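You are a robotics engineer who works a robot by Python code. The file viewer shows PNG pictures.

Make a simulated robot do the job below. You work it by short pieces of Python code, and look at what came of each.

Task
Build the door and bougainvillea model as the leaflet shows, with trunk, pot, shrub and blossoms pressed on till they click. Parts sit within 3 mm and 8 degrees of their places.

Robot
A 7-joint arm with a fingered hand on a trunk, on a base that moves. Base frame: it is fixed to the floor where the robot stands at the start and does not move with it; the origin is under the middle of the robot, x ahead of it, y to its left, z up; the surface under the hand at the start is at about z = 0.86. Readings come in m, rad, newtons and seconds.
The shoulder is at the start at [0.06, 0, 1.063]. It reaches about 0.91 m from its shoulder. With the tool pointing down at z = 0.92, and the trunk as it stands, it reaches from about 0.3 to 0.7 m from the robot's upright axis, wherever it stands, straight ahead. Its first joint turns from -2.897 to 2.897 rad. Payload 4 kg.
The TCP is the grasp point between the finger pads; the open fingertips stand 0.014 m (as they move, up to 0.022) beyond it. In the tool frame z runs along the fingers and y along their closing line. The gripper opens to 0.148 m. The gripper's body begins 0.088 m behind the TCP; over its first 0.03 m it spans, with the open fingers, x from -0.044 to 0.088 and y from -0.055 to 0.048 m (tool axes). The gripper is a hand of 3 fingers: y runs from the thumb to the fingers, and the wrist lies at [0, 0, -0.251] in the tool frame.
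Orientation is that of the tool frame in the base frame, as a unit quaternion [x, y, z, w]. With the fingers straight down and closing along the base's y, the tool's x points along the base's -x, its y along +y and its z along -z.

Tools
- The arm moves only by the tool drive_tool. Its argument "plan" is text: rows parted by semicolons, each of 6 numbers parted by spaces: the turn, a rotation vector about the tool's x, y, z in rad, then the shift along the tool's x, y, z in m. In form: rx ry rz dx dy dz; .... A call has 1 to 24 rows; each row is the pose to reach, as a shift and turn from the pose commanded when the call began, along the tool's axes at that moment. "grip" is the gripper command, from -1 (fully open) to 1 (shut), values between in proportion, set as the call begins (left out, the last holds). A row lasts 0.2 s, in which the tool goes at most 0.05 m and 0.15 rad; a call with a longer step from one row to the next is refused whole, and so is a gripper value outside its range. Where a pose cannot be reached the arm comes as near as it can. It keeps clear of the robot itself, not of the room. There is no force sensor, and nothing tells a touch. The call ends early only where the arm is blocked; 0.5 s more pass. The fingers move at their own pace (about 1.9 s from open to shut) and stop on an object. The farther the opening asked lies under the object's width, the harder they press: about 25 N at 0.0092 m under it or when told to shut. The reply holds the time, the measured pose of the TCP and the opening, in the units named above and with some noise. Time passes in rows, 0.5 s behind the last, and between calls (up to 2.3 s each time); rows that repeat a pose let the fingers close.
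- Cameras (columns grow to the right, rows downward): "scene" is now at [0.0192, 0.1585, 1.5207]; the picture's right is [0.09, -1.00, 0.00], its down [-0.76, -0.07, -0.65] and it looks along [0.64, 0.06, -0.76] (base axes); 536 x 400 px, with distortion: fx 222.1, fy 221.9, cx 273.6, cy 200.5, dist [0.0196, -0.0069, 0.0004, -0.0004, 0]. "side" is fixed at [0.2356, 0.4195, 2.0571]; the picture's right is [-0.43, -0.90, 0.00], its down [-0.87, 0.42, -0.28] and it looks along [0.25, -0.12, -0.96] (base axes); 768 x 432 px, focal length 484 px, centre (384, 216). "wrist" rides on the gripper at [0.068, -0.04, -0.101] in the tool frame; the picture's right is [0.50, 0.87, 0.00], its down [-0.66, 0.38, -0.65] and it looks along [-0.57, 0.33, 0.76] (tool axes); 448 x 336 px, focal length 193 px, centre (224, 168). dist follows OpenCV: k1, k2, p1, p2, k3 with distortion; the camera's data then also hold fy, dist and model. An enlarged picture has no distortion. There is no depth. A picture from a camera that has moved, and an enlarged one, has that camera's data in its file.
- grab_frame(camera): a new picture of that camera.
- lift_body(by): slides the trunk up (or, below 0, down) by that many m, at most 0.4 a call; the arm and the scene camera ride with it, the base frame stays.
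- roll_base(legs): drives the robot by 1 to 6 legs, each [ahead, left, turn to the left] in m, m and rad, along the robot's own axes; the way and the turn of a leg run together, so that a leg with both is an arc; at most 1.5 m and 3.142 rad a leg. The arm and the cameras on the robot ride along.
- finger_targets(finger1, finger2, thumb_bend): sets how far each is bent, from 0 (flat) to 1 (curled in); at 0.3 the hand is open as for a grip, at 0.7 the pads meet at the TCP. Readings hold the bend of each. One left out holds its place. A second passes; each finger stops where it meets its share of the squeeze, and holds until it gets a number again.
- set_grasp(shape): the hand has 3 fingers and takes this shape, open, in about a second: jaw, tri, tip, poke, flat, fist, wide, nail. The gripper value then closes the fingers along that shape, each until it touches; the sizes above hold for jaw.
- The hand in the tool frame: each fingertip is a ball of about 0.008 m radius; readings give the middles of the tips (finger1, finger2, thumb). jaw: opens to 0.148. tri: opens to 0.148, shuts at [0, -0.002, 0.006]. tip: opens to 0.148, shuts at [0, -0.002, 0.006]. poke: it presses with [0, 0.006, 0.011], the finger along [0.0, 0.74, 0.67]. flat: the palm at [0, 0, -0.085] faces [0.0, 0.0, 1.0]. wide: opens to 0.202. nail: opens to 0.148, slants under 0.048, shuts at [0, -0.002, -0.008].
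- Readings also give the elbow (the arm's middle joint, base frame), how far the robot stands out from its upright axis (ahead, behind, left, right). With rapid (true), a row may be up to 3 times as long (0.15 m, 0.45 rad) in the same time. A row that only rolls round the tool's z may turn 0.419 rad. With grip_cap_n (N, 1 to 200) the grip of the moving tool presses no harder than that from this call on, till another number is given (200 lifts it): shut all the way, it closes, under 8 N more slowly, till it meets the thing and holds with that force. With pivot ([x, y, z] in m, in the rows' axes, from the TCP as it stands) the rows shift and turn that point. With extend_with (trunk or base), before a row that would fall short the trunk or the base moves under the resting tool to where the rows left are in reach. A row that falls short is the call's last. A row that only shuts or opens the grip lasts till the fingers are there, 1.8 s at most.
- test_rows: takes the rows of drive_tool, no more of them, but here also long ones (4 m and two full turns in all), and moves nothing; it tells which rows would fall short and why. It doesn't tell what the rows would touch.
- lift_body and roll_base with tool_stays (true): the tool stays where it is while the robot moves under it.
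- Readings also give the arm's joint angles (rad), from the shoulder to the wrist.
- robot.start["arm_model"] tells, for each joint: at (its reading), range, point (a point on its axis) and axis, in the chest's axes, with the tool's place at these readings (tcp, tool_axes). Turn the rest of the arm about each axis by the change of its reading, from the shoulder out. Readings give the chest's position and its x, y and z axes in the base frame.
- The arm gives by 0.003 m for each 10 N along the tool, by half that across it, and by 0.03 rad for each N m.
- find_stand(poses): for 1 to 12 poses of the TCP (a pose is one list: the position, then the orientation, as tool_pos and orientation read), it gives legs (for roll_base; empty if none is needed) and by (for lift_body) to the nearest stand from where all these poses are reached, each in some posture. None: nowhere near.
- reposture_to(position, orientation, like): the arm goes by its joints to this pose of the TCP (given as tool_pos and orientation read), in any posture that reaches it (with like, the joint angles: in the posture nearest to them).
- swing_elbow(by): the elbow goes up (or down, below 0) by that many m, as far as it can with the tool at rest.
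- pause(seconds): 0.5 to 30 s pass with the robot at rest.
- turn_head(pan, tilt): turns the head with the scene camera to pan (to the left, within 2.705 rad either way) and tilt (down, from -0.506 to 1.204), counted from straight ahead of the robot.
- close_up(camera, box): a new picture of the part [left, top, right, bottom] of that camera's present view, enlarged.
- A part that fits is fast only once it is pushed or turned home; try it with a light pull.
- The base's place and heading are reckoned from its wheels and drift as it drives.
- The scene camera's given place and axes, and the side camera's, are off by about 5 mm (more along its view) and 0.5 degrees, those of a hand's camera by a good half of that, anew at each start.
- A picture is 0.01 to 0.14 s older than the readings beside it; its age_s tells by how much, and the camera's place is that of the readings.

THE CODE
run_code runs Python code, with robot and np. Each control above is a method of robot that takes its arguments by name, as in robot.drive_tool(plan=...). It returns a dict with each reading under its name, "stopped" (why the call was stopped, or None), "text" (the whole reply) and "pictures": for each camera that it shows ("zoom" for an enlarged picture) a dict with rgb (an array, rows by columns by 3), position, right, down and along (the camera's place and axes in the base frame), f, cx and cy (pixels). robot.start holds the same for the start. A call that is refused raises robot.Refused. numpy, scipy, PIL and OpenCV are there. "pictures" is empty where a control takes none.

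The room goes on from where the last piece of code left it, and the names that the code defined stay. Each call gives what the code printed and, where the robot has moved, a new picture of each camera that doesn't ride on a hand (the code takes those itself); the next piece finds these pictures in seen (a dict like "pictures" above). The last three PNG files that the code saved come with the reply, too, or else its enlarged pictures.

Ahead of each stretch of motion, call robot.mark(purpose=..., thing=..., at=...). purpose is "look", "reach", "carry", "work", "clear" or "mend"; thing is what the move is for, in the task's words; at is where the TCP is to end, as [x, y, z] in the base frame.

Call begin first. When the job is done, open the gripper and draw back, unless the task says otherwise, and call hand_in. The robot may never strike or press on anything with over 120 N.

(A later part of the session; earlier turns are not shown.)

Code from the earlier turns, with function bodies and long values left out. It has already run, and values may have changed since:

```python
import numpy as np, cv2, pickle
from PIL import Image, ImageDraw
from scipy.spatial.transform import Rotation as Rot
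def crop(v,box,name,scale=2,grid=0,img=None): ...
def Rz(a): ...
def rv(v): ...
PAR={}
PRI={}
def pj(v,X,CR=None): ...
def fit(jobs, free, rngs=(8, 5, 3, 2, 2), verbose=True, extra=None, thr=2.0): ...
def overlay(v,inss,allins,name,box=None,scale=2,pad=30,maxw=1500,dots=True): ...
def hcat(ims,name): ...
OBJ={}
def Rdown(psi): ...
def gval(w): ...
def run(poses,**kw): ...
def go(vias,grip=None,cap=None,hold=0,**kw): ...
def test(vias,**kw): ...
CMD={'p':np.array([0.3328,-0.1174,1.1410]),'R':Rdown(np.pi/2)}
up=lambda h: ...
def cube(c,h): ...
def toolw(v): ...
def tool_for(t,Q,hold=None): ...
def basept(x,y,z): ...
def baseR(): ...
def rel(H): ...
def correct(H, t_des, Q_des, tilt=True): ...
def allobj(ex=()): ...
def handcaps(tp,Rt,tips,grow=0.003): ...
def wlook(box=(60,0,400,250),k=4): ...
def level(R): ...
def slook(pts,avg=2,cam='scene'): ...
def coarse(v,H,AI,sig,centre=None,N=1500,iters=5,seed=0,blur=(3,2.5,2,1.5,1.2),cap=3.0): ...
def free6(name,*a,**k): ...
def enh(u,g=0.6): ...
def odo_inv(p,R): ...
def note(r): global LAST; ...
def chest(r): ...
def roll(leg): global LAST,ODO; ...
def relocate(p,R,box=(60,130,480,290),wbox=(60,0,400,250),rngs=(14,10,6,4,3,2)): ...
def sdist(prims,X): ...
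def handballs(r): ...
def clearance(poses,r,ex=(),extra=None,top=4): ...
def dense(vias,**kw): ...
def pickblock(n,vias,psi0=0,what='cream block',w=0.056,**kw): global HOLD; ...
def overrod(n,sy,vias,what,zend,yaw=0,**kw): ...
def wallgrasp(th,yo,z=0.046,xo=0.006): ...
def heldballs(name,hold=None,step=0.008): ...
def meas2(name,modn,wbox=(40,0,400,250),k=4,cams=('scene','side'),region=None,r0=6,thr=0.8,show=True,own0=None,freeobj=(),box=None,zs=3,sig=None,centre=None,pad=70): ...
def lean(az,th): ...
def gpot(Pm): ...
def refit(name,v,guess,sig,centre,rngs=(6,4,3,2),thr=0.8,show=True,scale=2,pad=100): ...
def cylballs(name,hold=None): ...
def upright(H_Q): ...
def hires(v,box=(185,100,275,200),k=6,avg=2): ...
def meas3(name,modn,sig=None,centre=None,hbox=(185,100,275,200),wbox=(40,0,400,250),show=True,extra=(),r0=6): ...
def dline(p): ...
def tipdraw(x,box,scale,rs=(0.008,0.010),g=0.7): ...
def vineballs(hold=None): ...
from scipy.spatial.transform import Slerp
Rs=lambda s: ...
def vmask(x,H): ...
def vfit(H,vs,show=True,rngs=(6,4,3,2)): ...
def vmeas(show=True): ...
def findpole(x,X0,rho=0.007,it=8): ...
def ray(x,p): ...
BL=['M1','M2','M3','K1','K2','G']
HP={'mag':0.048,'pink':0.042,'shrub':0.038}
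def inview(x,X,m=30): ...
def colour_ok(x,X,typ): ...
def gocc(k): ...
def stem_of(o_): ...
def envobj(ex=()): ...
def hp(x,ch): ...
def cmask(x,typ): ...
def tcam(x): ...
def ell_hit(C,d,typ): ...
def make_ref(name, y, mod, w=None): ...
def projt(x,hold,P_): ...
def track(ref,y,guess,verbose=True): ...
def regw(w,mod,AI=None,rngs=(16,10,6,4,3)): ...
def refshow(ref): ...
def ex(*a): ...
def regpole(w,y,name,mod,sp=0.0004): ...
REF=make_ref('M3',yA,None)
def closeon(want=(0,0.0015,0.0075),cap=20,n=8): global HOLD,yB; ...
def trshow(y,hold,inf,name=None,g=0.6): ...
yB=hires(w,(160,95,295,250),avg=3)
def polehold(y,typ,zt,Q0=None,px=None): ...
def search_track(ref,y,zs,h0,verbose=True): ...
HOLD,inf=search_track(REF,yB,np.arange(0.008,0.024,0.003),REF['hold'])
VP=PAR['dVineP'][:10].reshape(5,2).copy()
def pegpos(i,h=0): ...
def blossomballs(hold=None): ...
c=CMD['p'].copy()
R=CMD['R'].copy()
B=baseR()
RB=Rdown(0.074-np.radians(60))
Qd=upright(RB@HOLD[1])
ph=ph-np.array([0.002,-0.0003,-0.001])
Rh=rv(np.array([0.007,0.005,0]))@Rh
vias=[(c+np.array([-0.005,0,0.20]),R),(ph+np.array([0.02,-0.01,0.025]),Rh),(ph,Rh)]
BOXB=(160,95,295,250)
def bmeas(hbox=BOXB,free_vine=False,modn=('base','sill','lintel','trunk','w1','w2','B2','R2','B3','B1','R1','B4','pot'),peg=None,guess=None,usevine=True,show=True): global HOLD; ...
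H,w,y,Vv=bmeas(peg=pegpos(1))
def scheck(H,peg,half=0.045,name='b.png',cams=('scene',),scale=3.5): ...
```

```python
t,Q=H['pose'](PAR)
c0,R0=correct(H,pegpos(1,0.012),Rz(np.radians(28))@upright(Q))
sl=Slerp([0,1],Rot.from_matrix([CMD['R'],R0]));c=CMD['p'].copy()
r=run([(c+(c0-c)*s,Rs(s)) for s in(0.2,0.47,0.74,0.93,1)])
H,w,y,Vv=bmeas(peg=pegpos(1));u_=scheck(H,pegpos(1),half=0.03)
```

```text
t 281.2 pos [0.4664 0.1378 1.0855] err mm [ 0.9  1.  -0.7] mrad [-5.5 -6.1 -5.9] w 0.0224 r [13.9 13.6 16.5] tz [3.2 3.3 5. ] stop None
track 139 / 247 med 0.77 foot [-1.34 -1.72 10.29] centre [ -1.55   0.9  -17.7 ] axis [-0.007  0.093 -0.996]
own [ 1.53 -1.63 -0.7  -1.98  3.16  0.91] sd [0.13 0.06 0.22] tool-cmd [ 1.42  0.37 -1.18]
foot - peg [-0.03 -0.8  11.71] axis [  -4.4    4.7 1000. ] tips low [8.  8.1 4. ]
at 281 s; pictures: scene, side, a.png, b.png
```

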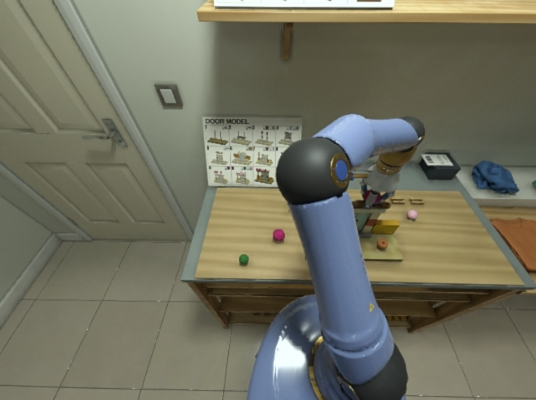

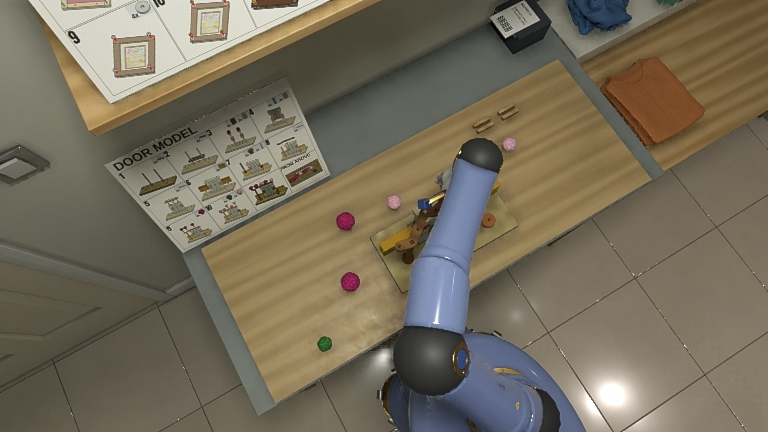

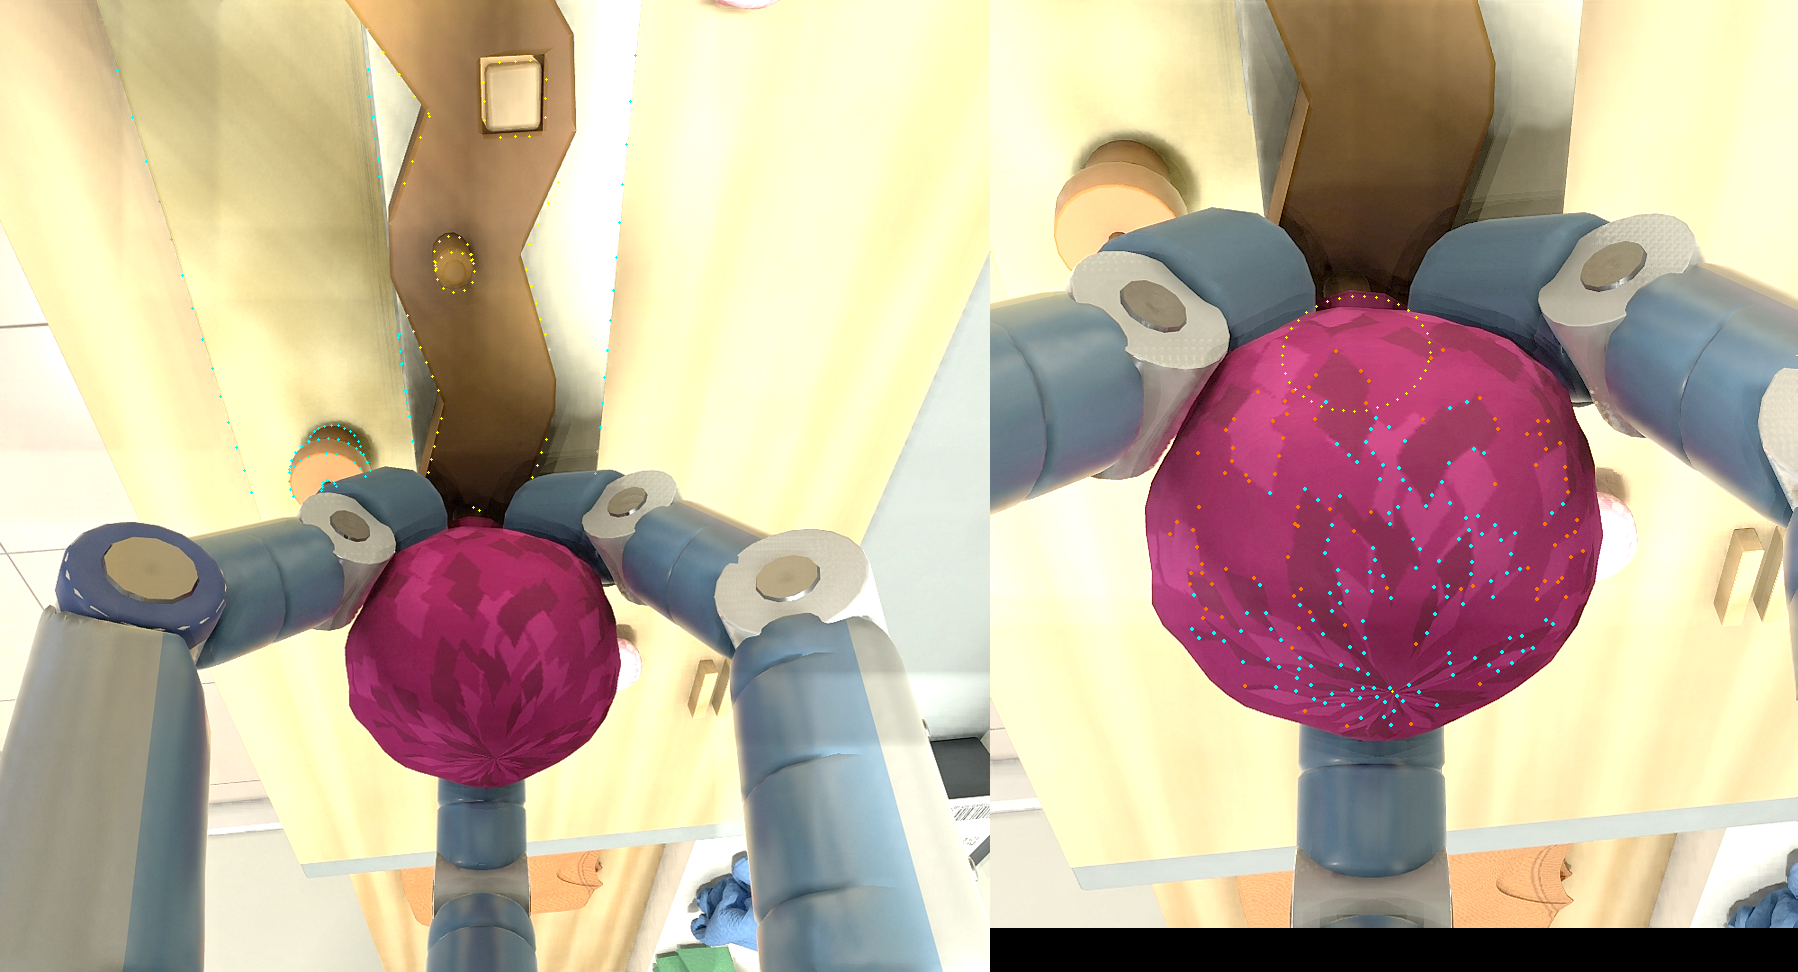

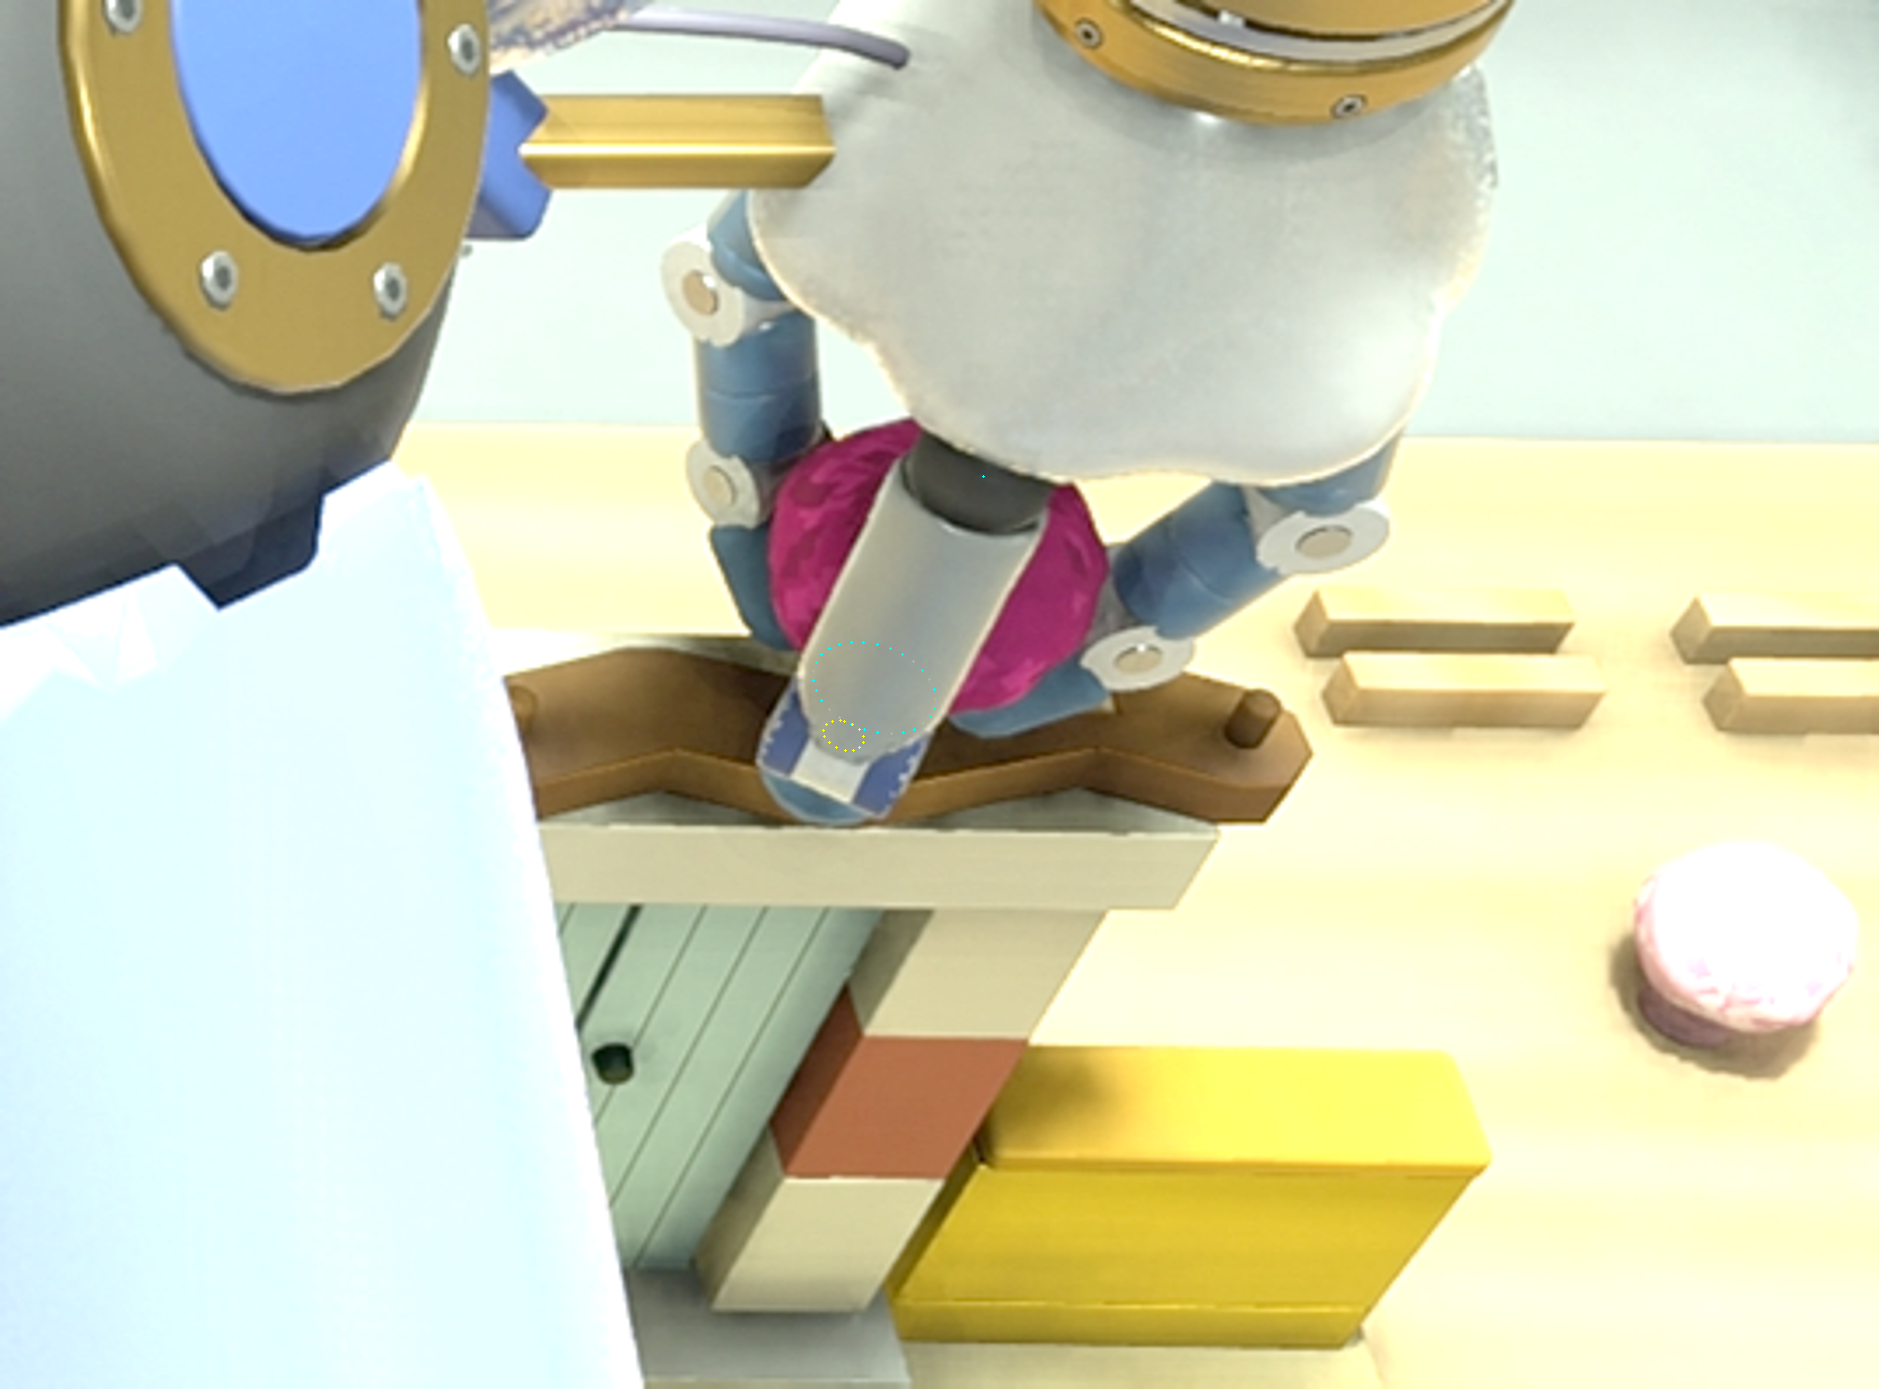

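```python
def vinefit(w,y,hold,peg_i,rngs=(10,7,5,3,2),show=True):
    Vv=free6('vine',*OBJ['vine']['pose'](PAR),tag='_v'+w['name']);PRI[Vv['key']][1][:]=[0.002,0.002,0.001,0.01,0.01,0.005]
    AI=allobj([REF['name'],'vine','vinesolid'])+[Vv]
    coarse(w,Vv,AI,[0.0008,0.0008,0.0005,0.003,0.003,0.004],centre=[*VP[peg_i],0.01],blur=(2,1.5,1.2,1,1))
    SD=fit([(w,[Vv],AI)],[Vv['key']],rngs=(3,2,2),thr=0.6)
    tv,Qv=Vv['pose'](PAR);a,b=toolw(w);t,Q=a+b@hold[0],b@hold[1];pg_=tv+Qv@np.r_[VP[peg_i],0.0099]
    print('vine',*rel(Vv),'foot - peg',np.round(baseR().T@(t-pg_)*1e3,2))
    if show: overlay(dict(w,rgb=enh(w,0.7)),[Vv],AI,'a.png',box=[500,0,950,650],scale=2)
    return Vv,pg_
Vv,pg_=vinefit(w,y,HOLD,1)
```

```text
W171/vine 65/73 med0.31
vine [ -0.17   0.46 164.55] [-6.3  2.1  0.8] foot - peg [ 0.3  -1.22 12.04]
at 281 s; pictures: a.png
```

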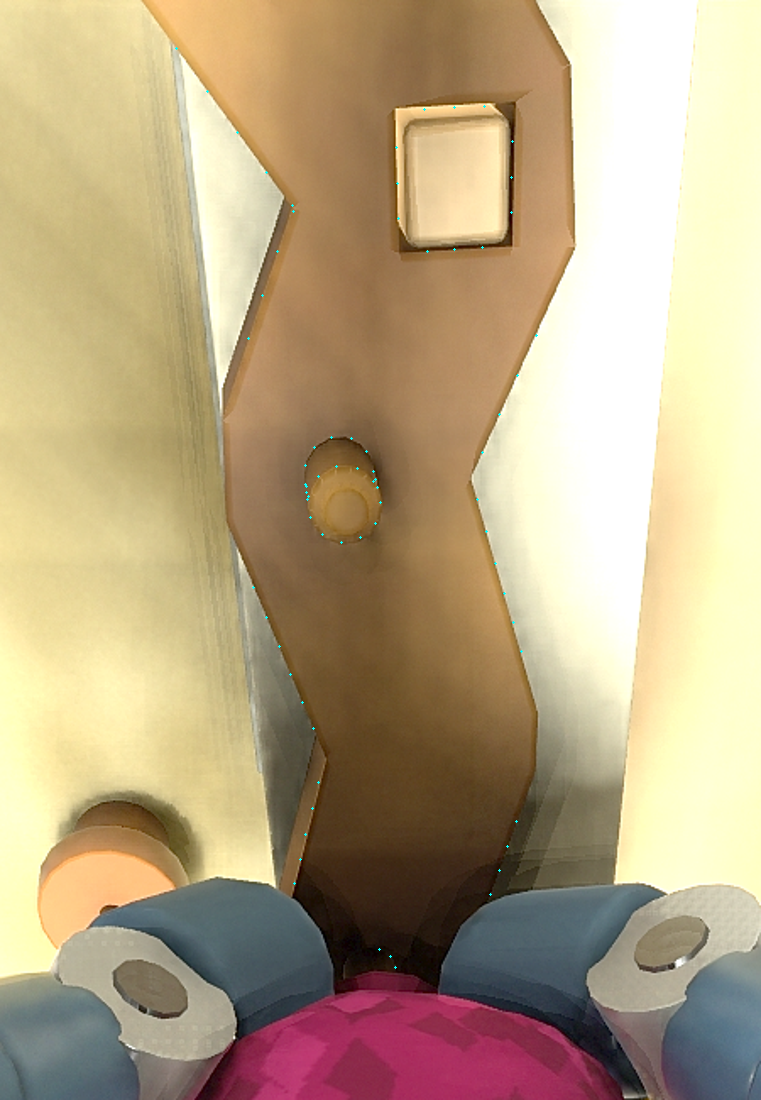

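```python
c0=CMD['p']+B@np.array([-0.0006,0.0006,0]);R0=CMD['R']
r=run([(c0-up(h),R0) for h in(0.001,0.003,0.0055,0.0082)])
H,w,y,Vv=bmeas(peg=pegpos(1));Vv,pg_=vinefit(w,y,HOLD,1,show=False)
```

```text
t 282.2 pos [0.4665 0.1377 1.078 ] err mm [1.7 0.4 0. ] mrad [-4.4 -7.9 -7.6] w 0.0225 r [13.9 13.6 16.5] tz [3.2 3.3 5. ] stop None
track 141 / 247 med 0.81 foot [-1.39 -1.73 10.27] centre [ -1.52   0.85 -17.73] axis [-0.005  0.092 -0.996]
own [ 0.04 -0.59 -0.02  0.23  2.96  0.88] sd [0.07 0.07 0.25] tool-cmd [ 2.1  -0.61 -0.08]
foot - peg [-0.07 -1.23  4.63] axis [  -3.6    4.9 1000. ] tips low [ 0.9  1.  -3.1]
W175/vine 56/66 med0.29
vine [  0.16   0.05 165.  ] [-1.9  0.6 -0.5] foot - peg [-0.04 -1.2   4.6 ]
at 282 s; pictures: scene, side, a.png
```

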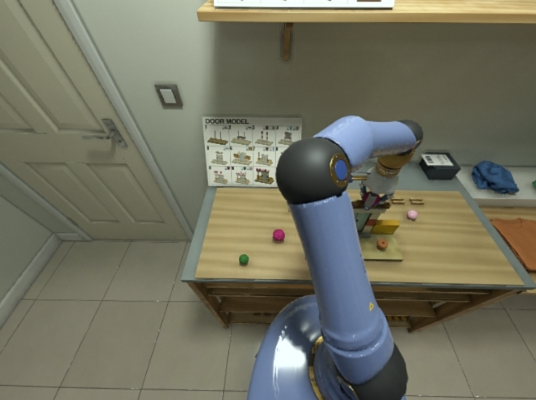

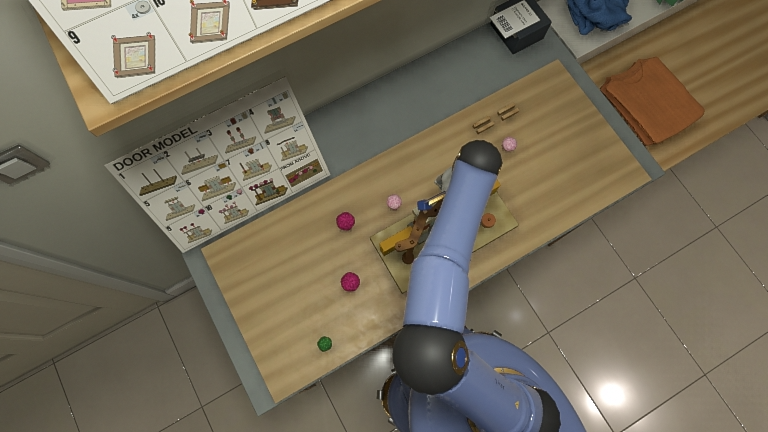

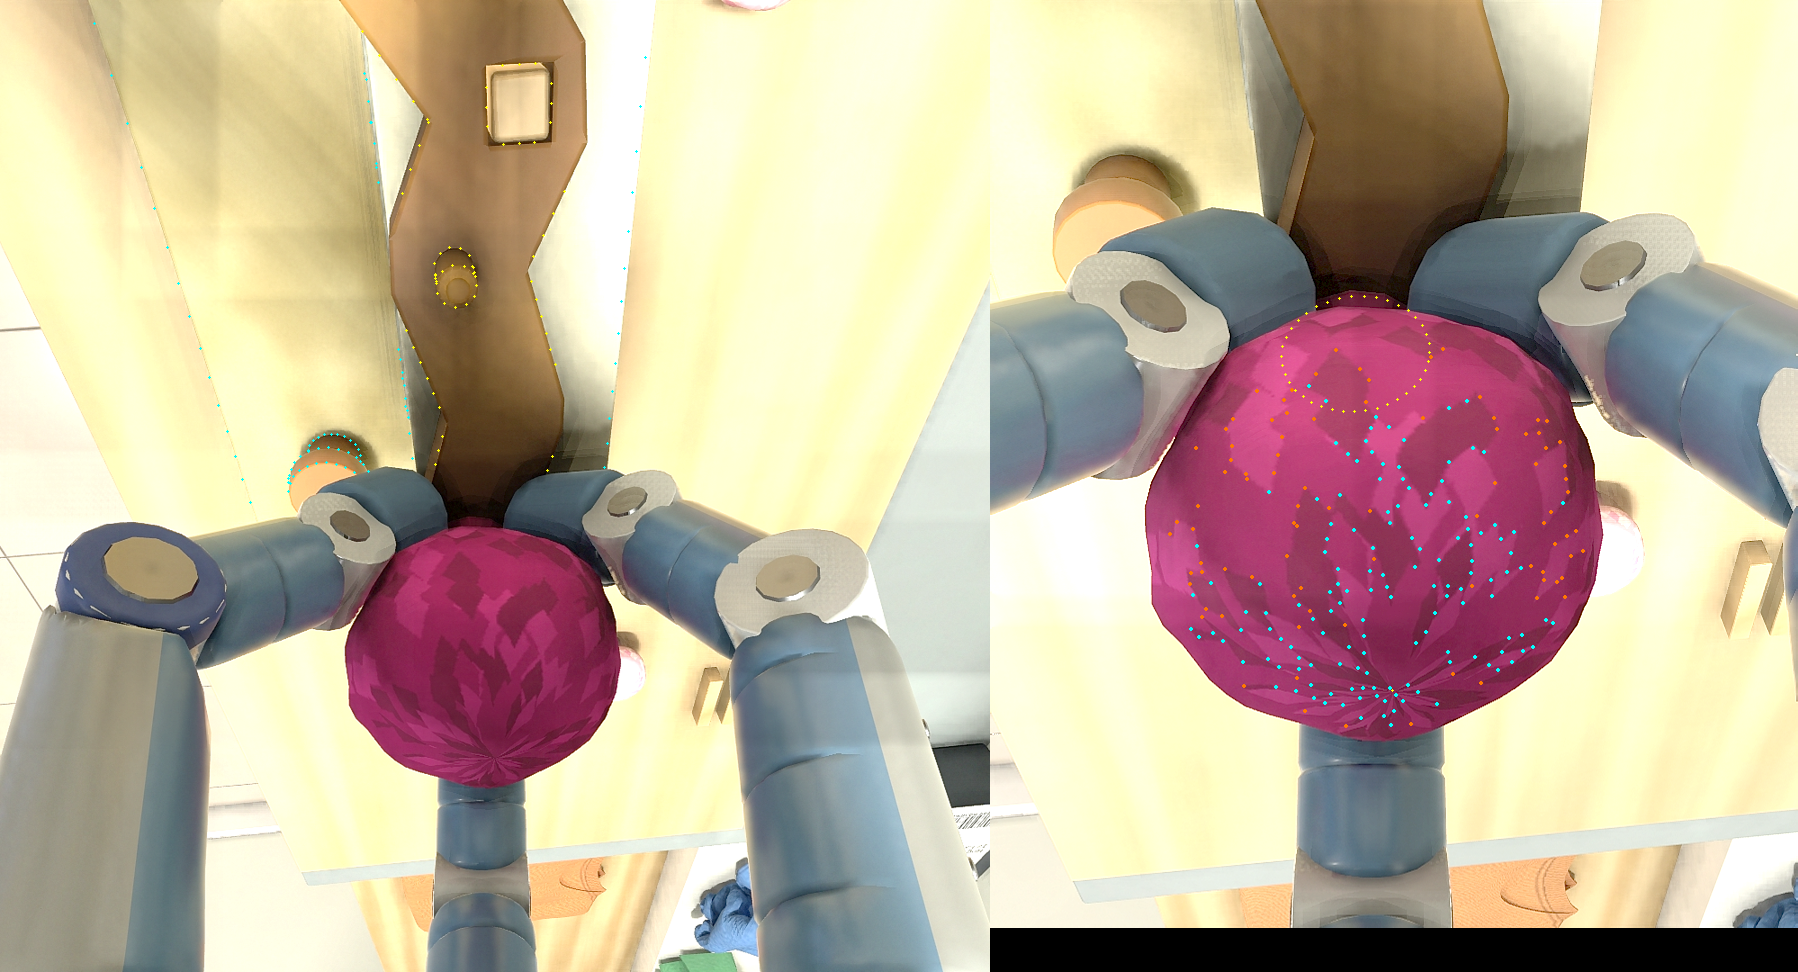

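```python
c=CMD['p'].copy();R=CMD['R'].copy();a,b=toolw(w);err=a-c
r=run([(c+up(h),R) for h in(0.0005,0.0015,0.002,0.002)],grip=gval(0.058))
Hh=HOLD
H,w,y,Vv=bmeas(peg=pegpos(1),guess=(HOLD[0]+np.array([0,0,0.005]),HOLD[1]))
```

```text
t 284.4 pos [0.4661 0.1378 1.0799] err mm [ 1.3  0.5 -0.1] mrad [-5.4 -6.2 -7.6] w 0.0584 r [37.8 36.6 37.1] tz [4.6 5.9 6.6] stop None
track 156 / 247 med 0.68 foot [-1.17 -1.79 14.92] centre [ -1.61   1.05 -13.05] axis [-0.016  0.101 -0.995]
own [ 0.46 -1.14 -0.44  0.47  3.56 -0.1 ] sd [0.07 0.07 0.22] tool-cmd [ 1.97 -0.29 -0.98]
foot - peg [ 0.24 -0.97  1.1 ] axis [  -1.    -8.2 1000. ] tips low [ 1.6  0.7 -5.6]
at 284 s; pictures: scene, side, a.png
```

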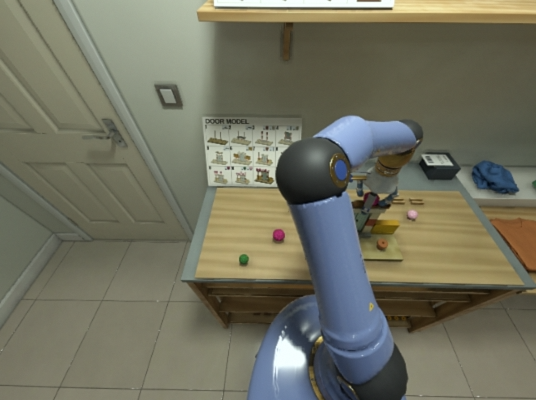

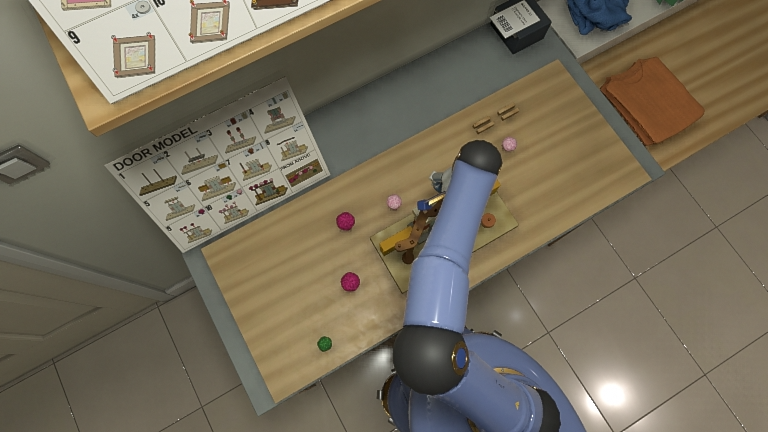

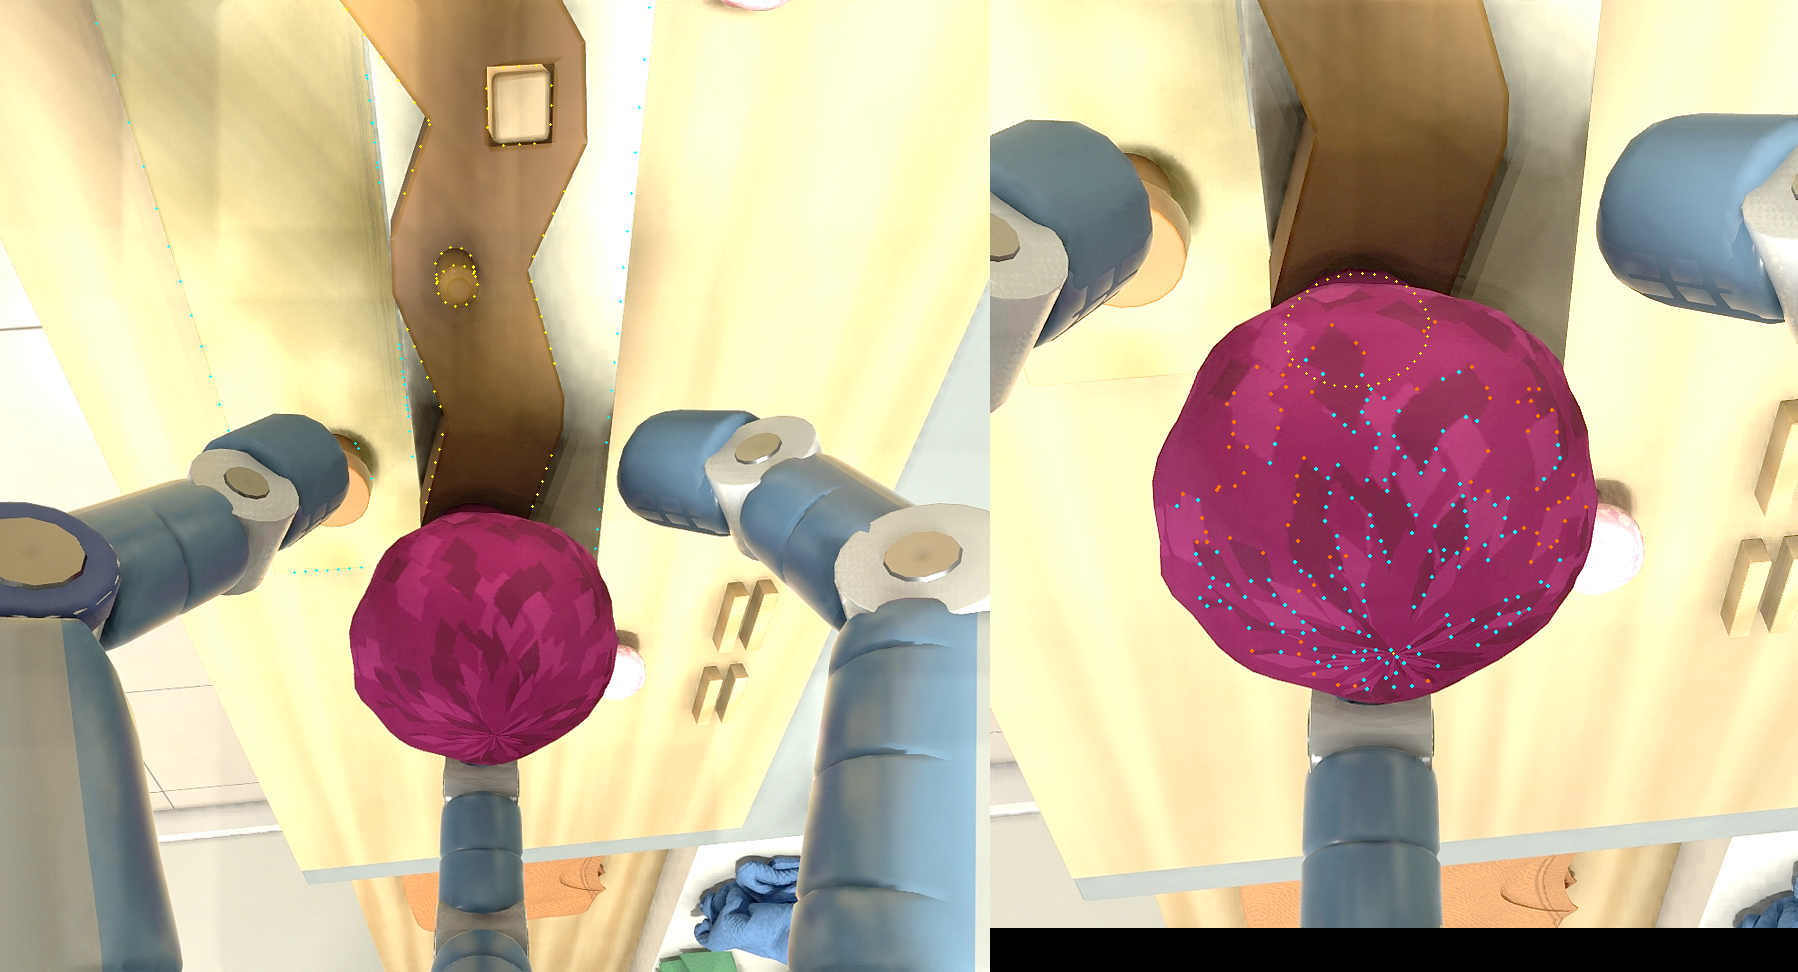

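```python
a,b=toolw(w);err=a-CMD['p'];R1=rv(np.array([0.005,0.006,0]))@level(CMD['R'])
c1=pegpos(1,0.0015+0.028+0.011)-R1@np.array([0,0.001,0])-err+up(0.0008)
c=CMD['p'].copy();sl=Slerp([0,1],Rot.from_matrix([CMD['R'],R1]))
robot.mark(purpose='reach',thing='magenta blossom',at=[float(x) for x in c1])
r=run([(c+(c1-c)*s,Rs(s)) for s in(0.3,0.7,1)])
r=run([(c1,R1)]*5,grip=1,grip_cap_n=5)
a2,b2=c1+err,level(R1);t,Q=H['pose'](PAR)
BOXA=(170,95,285,215)
H,w,y,Vv=bmeas(hbox=BOXA,peg=pegpos(1),guess=(b2.T@(t-a2),b2.T@Q))
```

```text
t 285.4 pos [0.4631 0.1402 1.1037] err mm [ 0.3  2.4 -1.5] mrad [ -6.4 -11.5  -4.3] w 0.0584 r [37.8 36.6 37.1] tz [4.6 5.9 6.6] stop None
t 287.5 pos [0.4631 0.14   1.1037] err mm [ 0.4  2.2 -1.5] mrad [ -6.4 -11.5  -4.3] w 0.0399 r [28.  27.7 25.7] tz [5.1 6.5 6.3] stop None
track 195 / 247 med 0.33 foot [-0.56  2.21 41.1 ] centre [-0.21  2.54 12.99] axis [ 0.012  0.012 -1.   ]
own [ 0.78 -1.66 -0.46 -0.45  2.69 -1.76] sd [0.11 0.06 0.3 ] tool-cmd [ 1.23 -0.43 -1.56]
foot - peg [ 0.01 -1.27 -0.38] axis [ 15.8   5.7 999.9] tips low [24.1 22.8 22.9]
at 288 s; pictures: scene, side, a.png
```

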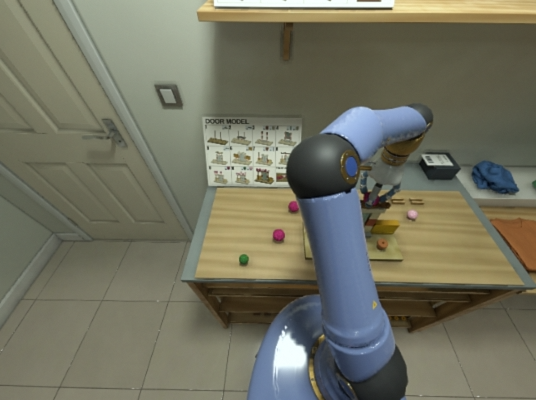

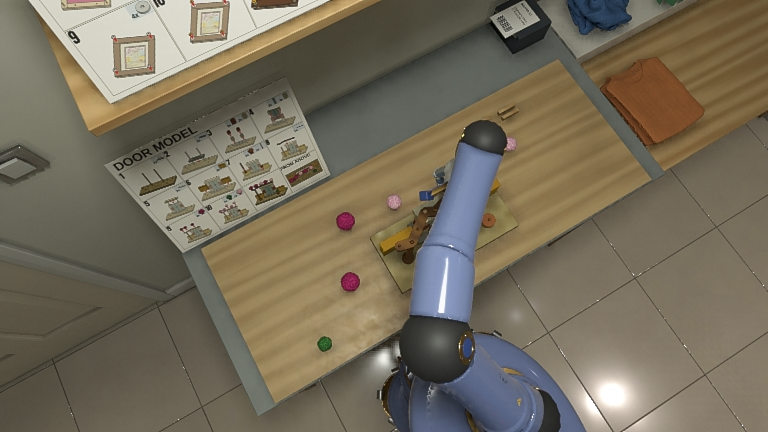

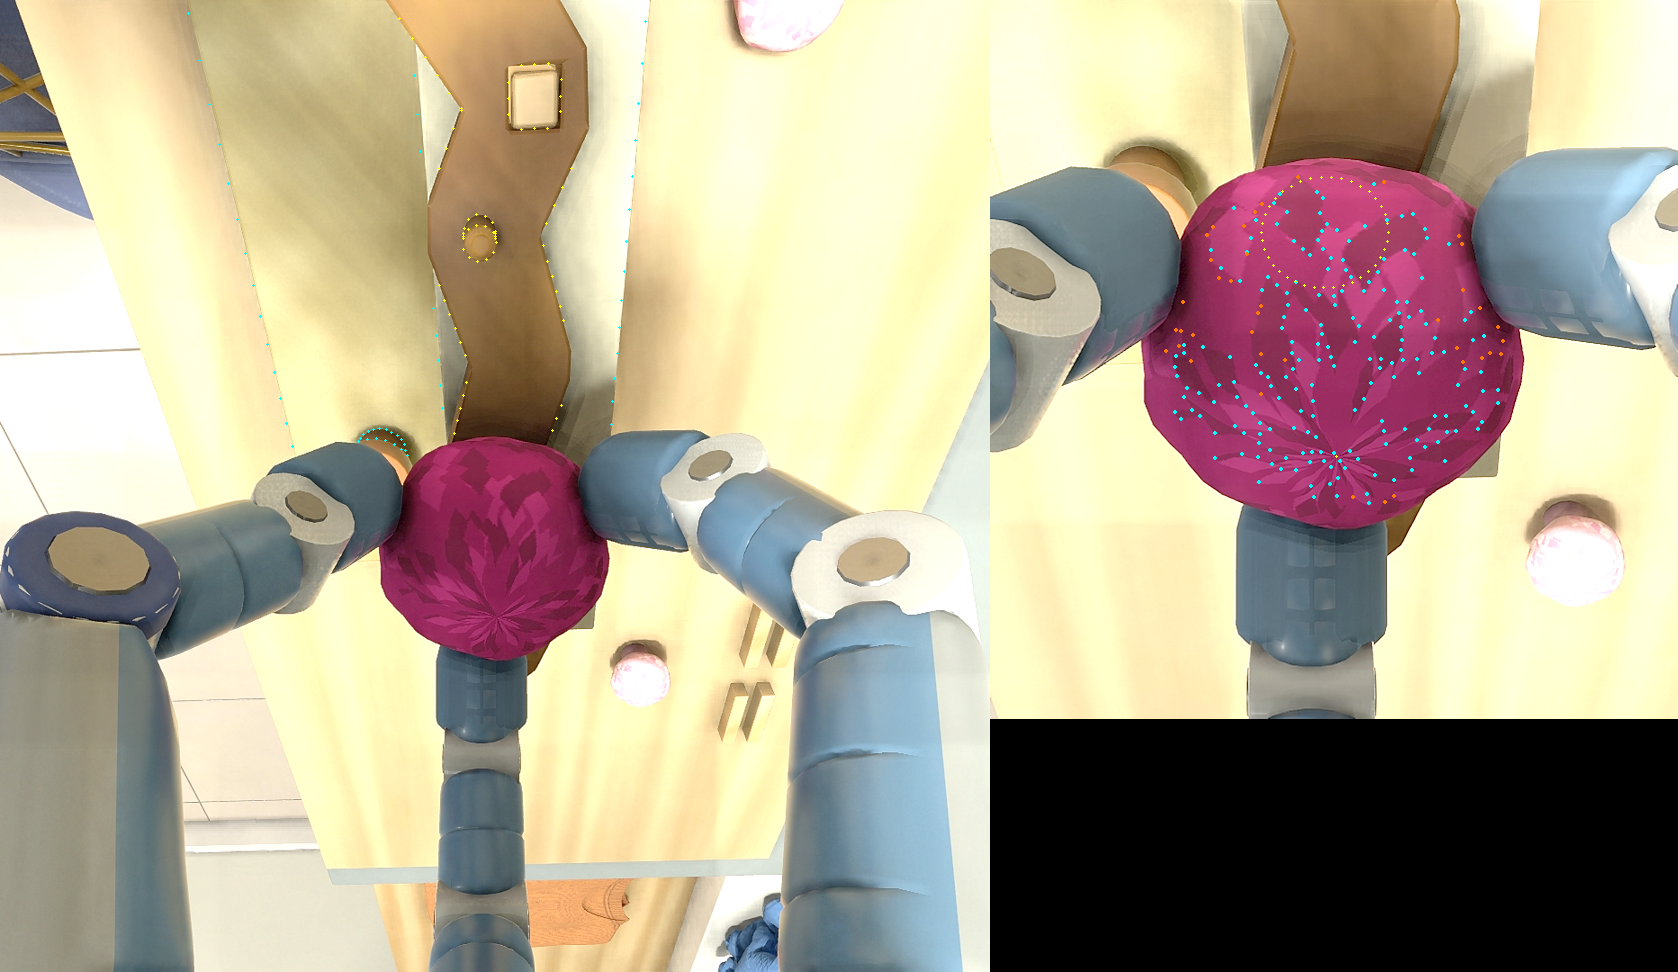

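```python
cs=CMD['p'].copy();R0=CMD['R']
robot.mark(purpose='work',thing='magenta blossom',at=[float(x) for x in cs-up(0.003)])
r=run([(cs-up(h),R0) for h in(0.0015,0.003)])
H,w,y,Vv=bmeas(hbox=BOXA,peg=pegpos(1),show=False);Vv,pg_=vinefit(w,y,HOLD,1,show=False);trshow(y,HOLD,([],[]),'a.png')
```

```text
t 288.1 pos [0.4637 0.1392 1.1031] err mm [1.  1.5 0.9] mrad [ -6.4 -11.5  -4.3] w 0.04 r [29.2 27.7 25.7] tz [5.2 6.5 6.3] stop None
track 199 / 247 med 0.3 foot [-0.52  2.34 40.76] centre [-0.37  2.63 12.65] axis [ 0.005  0.011 -1.   ]
own [ 0.23 -0.87 -0.51 -1.07  2.68 -0.87] sd [0.09 0.06 0.24] tool-cmd [ 1.07 -0.55  0.12]
foot - peg [-0.07 -1.4  -1.36] axis [ 11.6  -0.  999.9] tips low [22.7 21.4 21.6]
W181/vine 62/69 med0.43
vine [  0.2    0.1  164.58] [-0.3  0.6  2.5] foot - peg [-0.12 -1.37 -0.96]
at 288 s; pictures: scene, side, a.png
```

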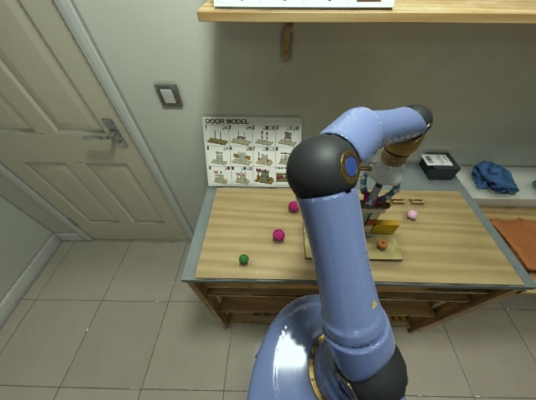

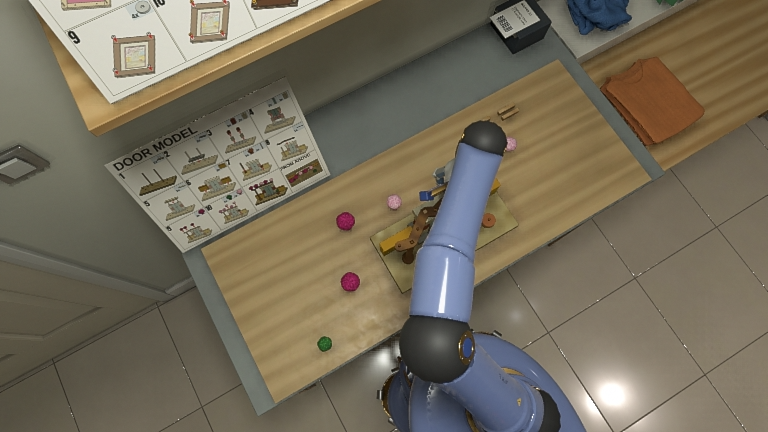

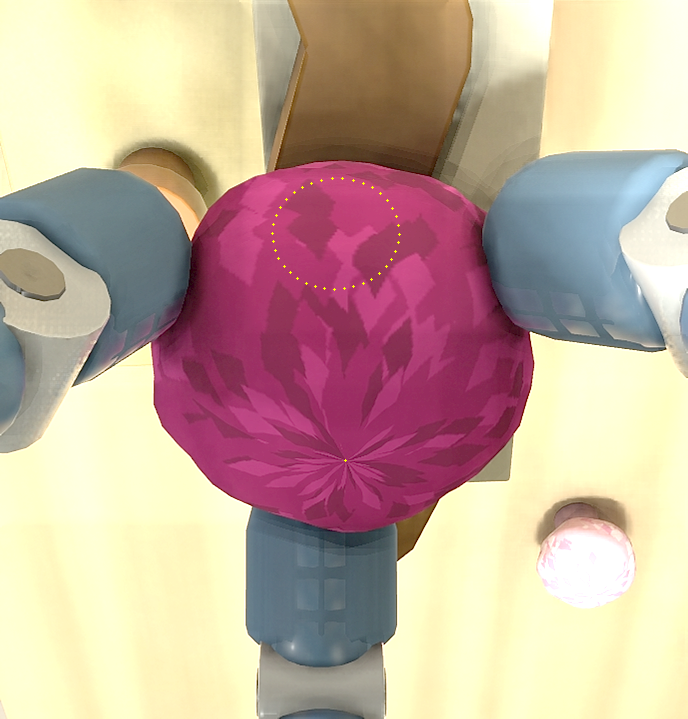

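```python
r=run([(cs-up(h),R0) for h in(0.005,0.007)],grip=1,grip_cap_n=8)
H,w,y,Vv=bmeas(hbox=BOXA,peg=pegpos(1),show=False);Vv,pg_=vinefit(w,y,HOLD,1,show=False);trshow(y,HOLD,([],[]),'a.png')
```

```text
t 289.0 pos [0.4636 0.1383 1.102 ] err mm [0.9 0.6 3.8] mrad [-5.  -6.  -5.3] w 0.0403 r [28.6 27.  25.8] tz [5.7 6.1 4.2] stop None
track 195 / 247 med 0.28 foot [-0.66  2.09 39.97] centre [-0.62  2.3  11.86] axis [ 0.002  0.007 -1.   ]
own [ 0.72 -0.97 -0.15 -0.29  3.24 -0.9 ] sd [0.09 0.06 0.25] tool-cmd [ 1.43 -0.61  3.07]
foot - peg [-0.14 -1.54 -1.62] axis [ 10.6   0.3 999.9] tips low [21.  20.8 22.7]
W183/vine 63/70 med0.38
vine [  0.18   0.11 164.58] [-0.9  0.6  2.8] foot - peg [-0.18 -1.53 -1.21]
at 289 s; pictures: scene, side, a.png
```

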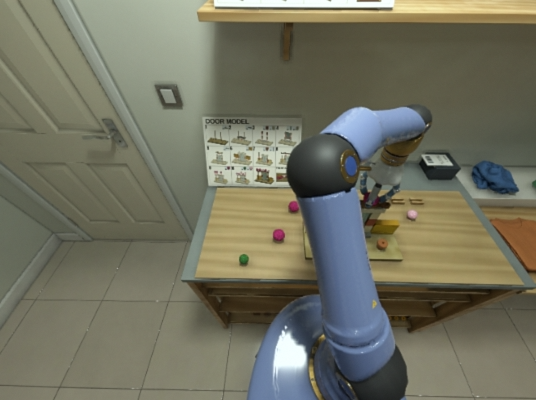

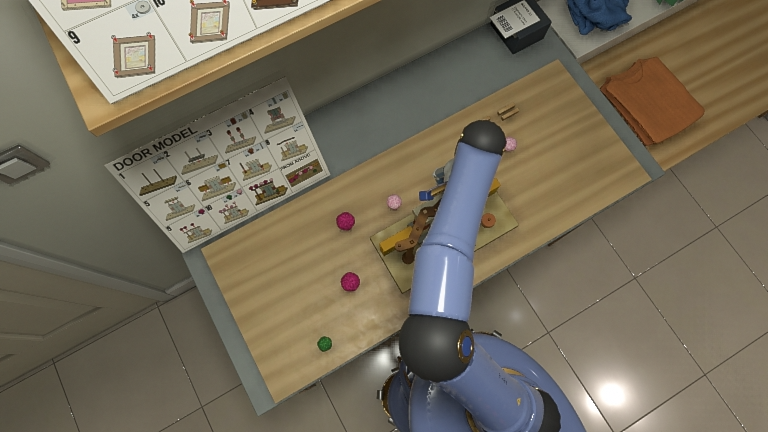

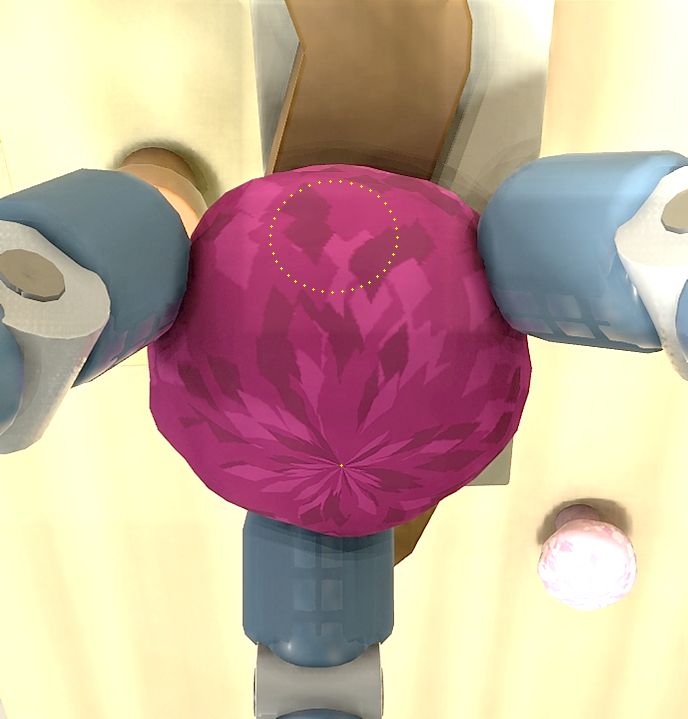

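```python
import inspect
robot.mark(purpose="work",thing="magenta blossom (light pull)",at=[float(v) for v in cs+up(0.001)])
r=run([(cs+up(z),R0) for z in(-0.004,-0.002,-0.0005,0.0008)],grip=1,grip_cap_n=4)
print(r['stopped'],r['opening'] if 'opening' in r else [k for k in r])
H,w,y,Vv=bmeas(hbox=BOXA,peg=pegpos(1),free_vine=True)
```

```text
t 290.3 pos [0.4641 0.1384 1.1048] err mm [ 1.4  0.7 -1.2] mrad [-2.6 -2.2 -2.6] w 0.0398 r [29.8 27.8 25.8] tz [4.3 6.4 6.5] stop None
None ['stopped', 'text', 't', 'tool_pos', 'orientation', 'width', 'shape', 'bend', 'fingertips', 'joint angles', 'elbow', "joints allow a turn about the tool's z of", 'trunk travel left (down, up)', 'robot x, y, heading', 'stands out', 'chest position', 'chest axes', 'head pan, tilt', 'pictures']
track 197 / 247 med 0.35 foot [-0.49  2.47 41.94] centre [-0.11  2.64 13.83] axis [ 0.013  0.006 -1.   ]
own [ 0.44 -0.6  -0.09 -0.66  1.91  0.54] sd [0.11 0.64 0.3 ] tool-cmd [ 1.3   0.35 -0.46]
foot - peg [ 0.08 -0.64  0.67] axis [ 19.2  11.1 999.8] tips low [26.6 24.8 24.7]
vine [  0.14   0.88 166.11] [-4.2 24.2  2. ] sd [ 0.16  0.55  0.55  2.15  9.7  10.36]
at 290 s; pictures: scene, side, a.png
```

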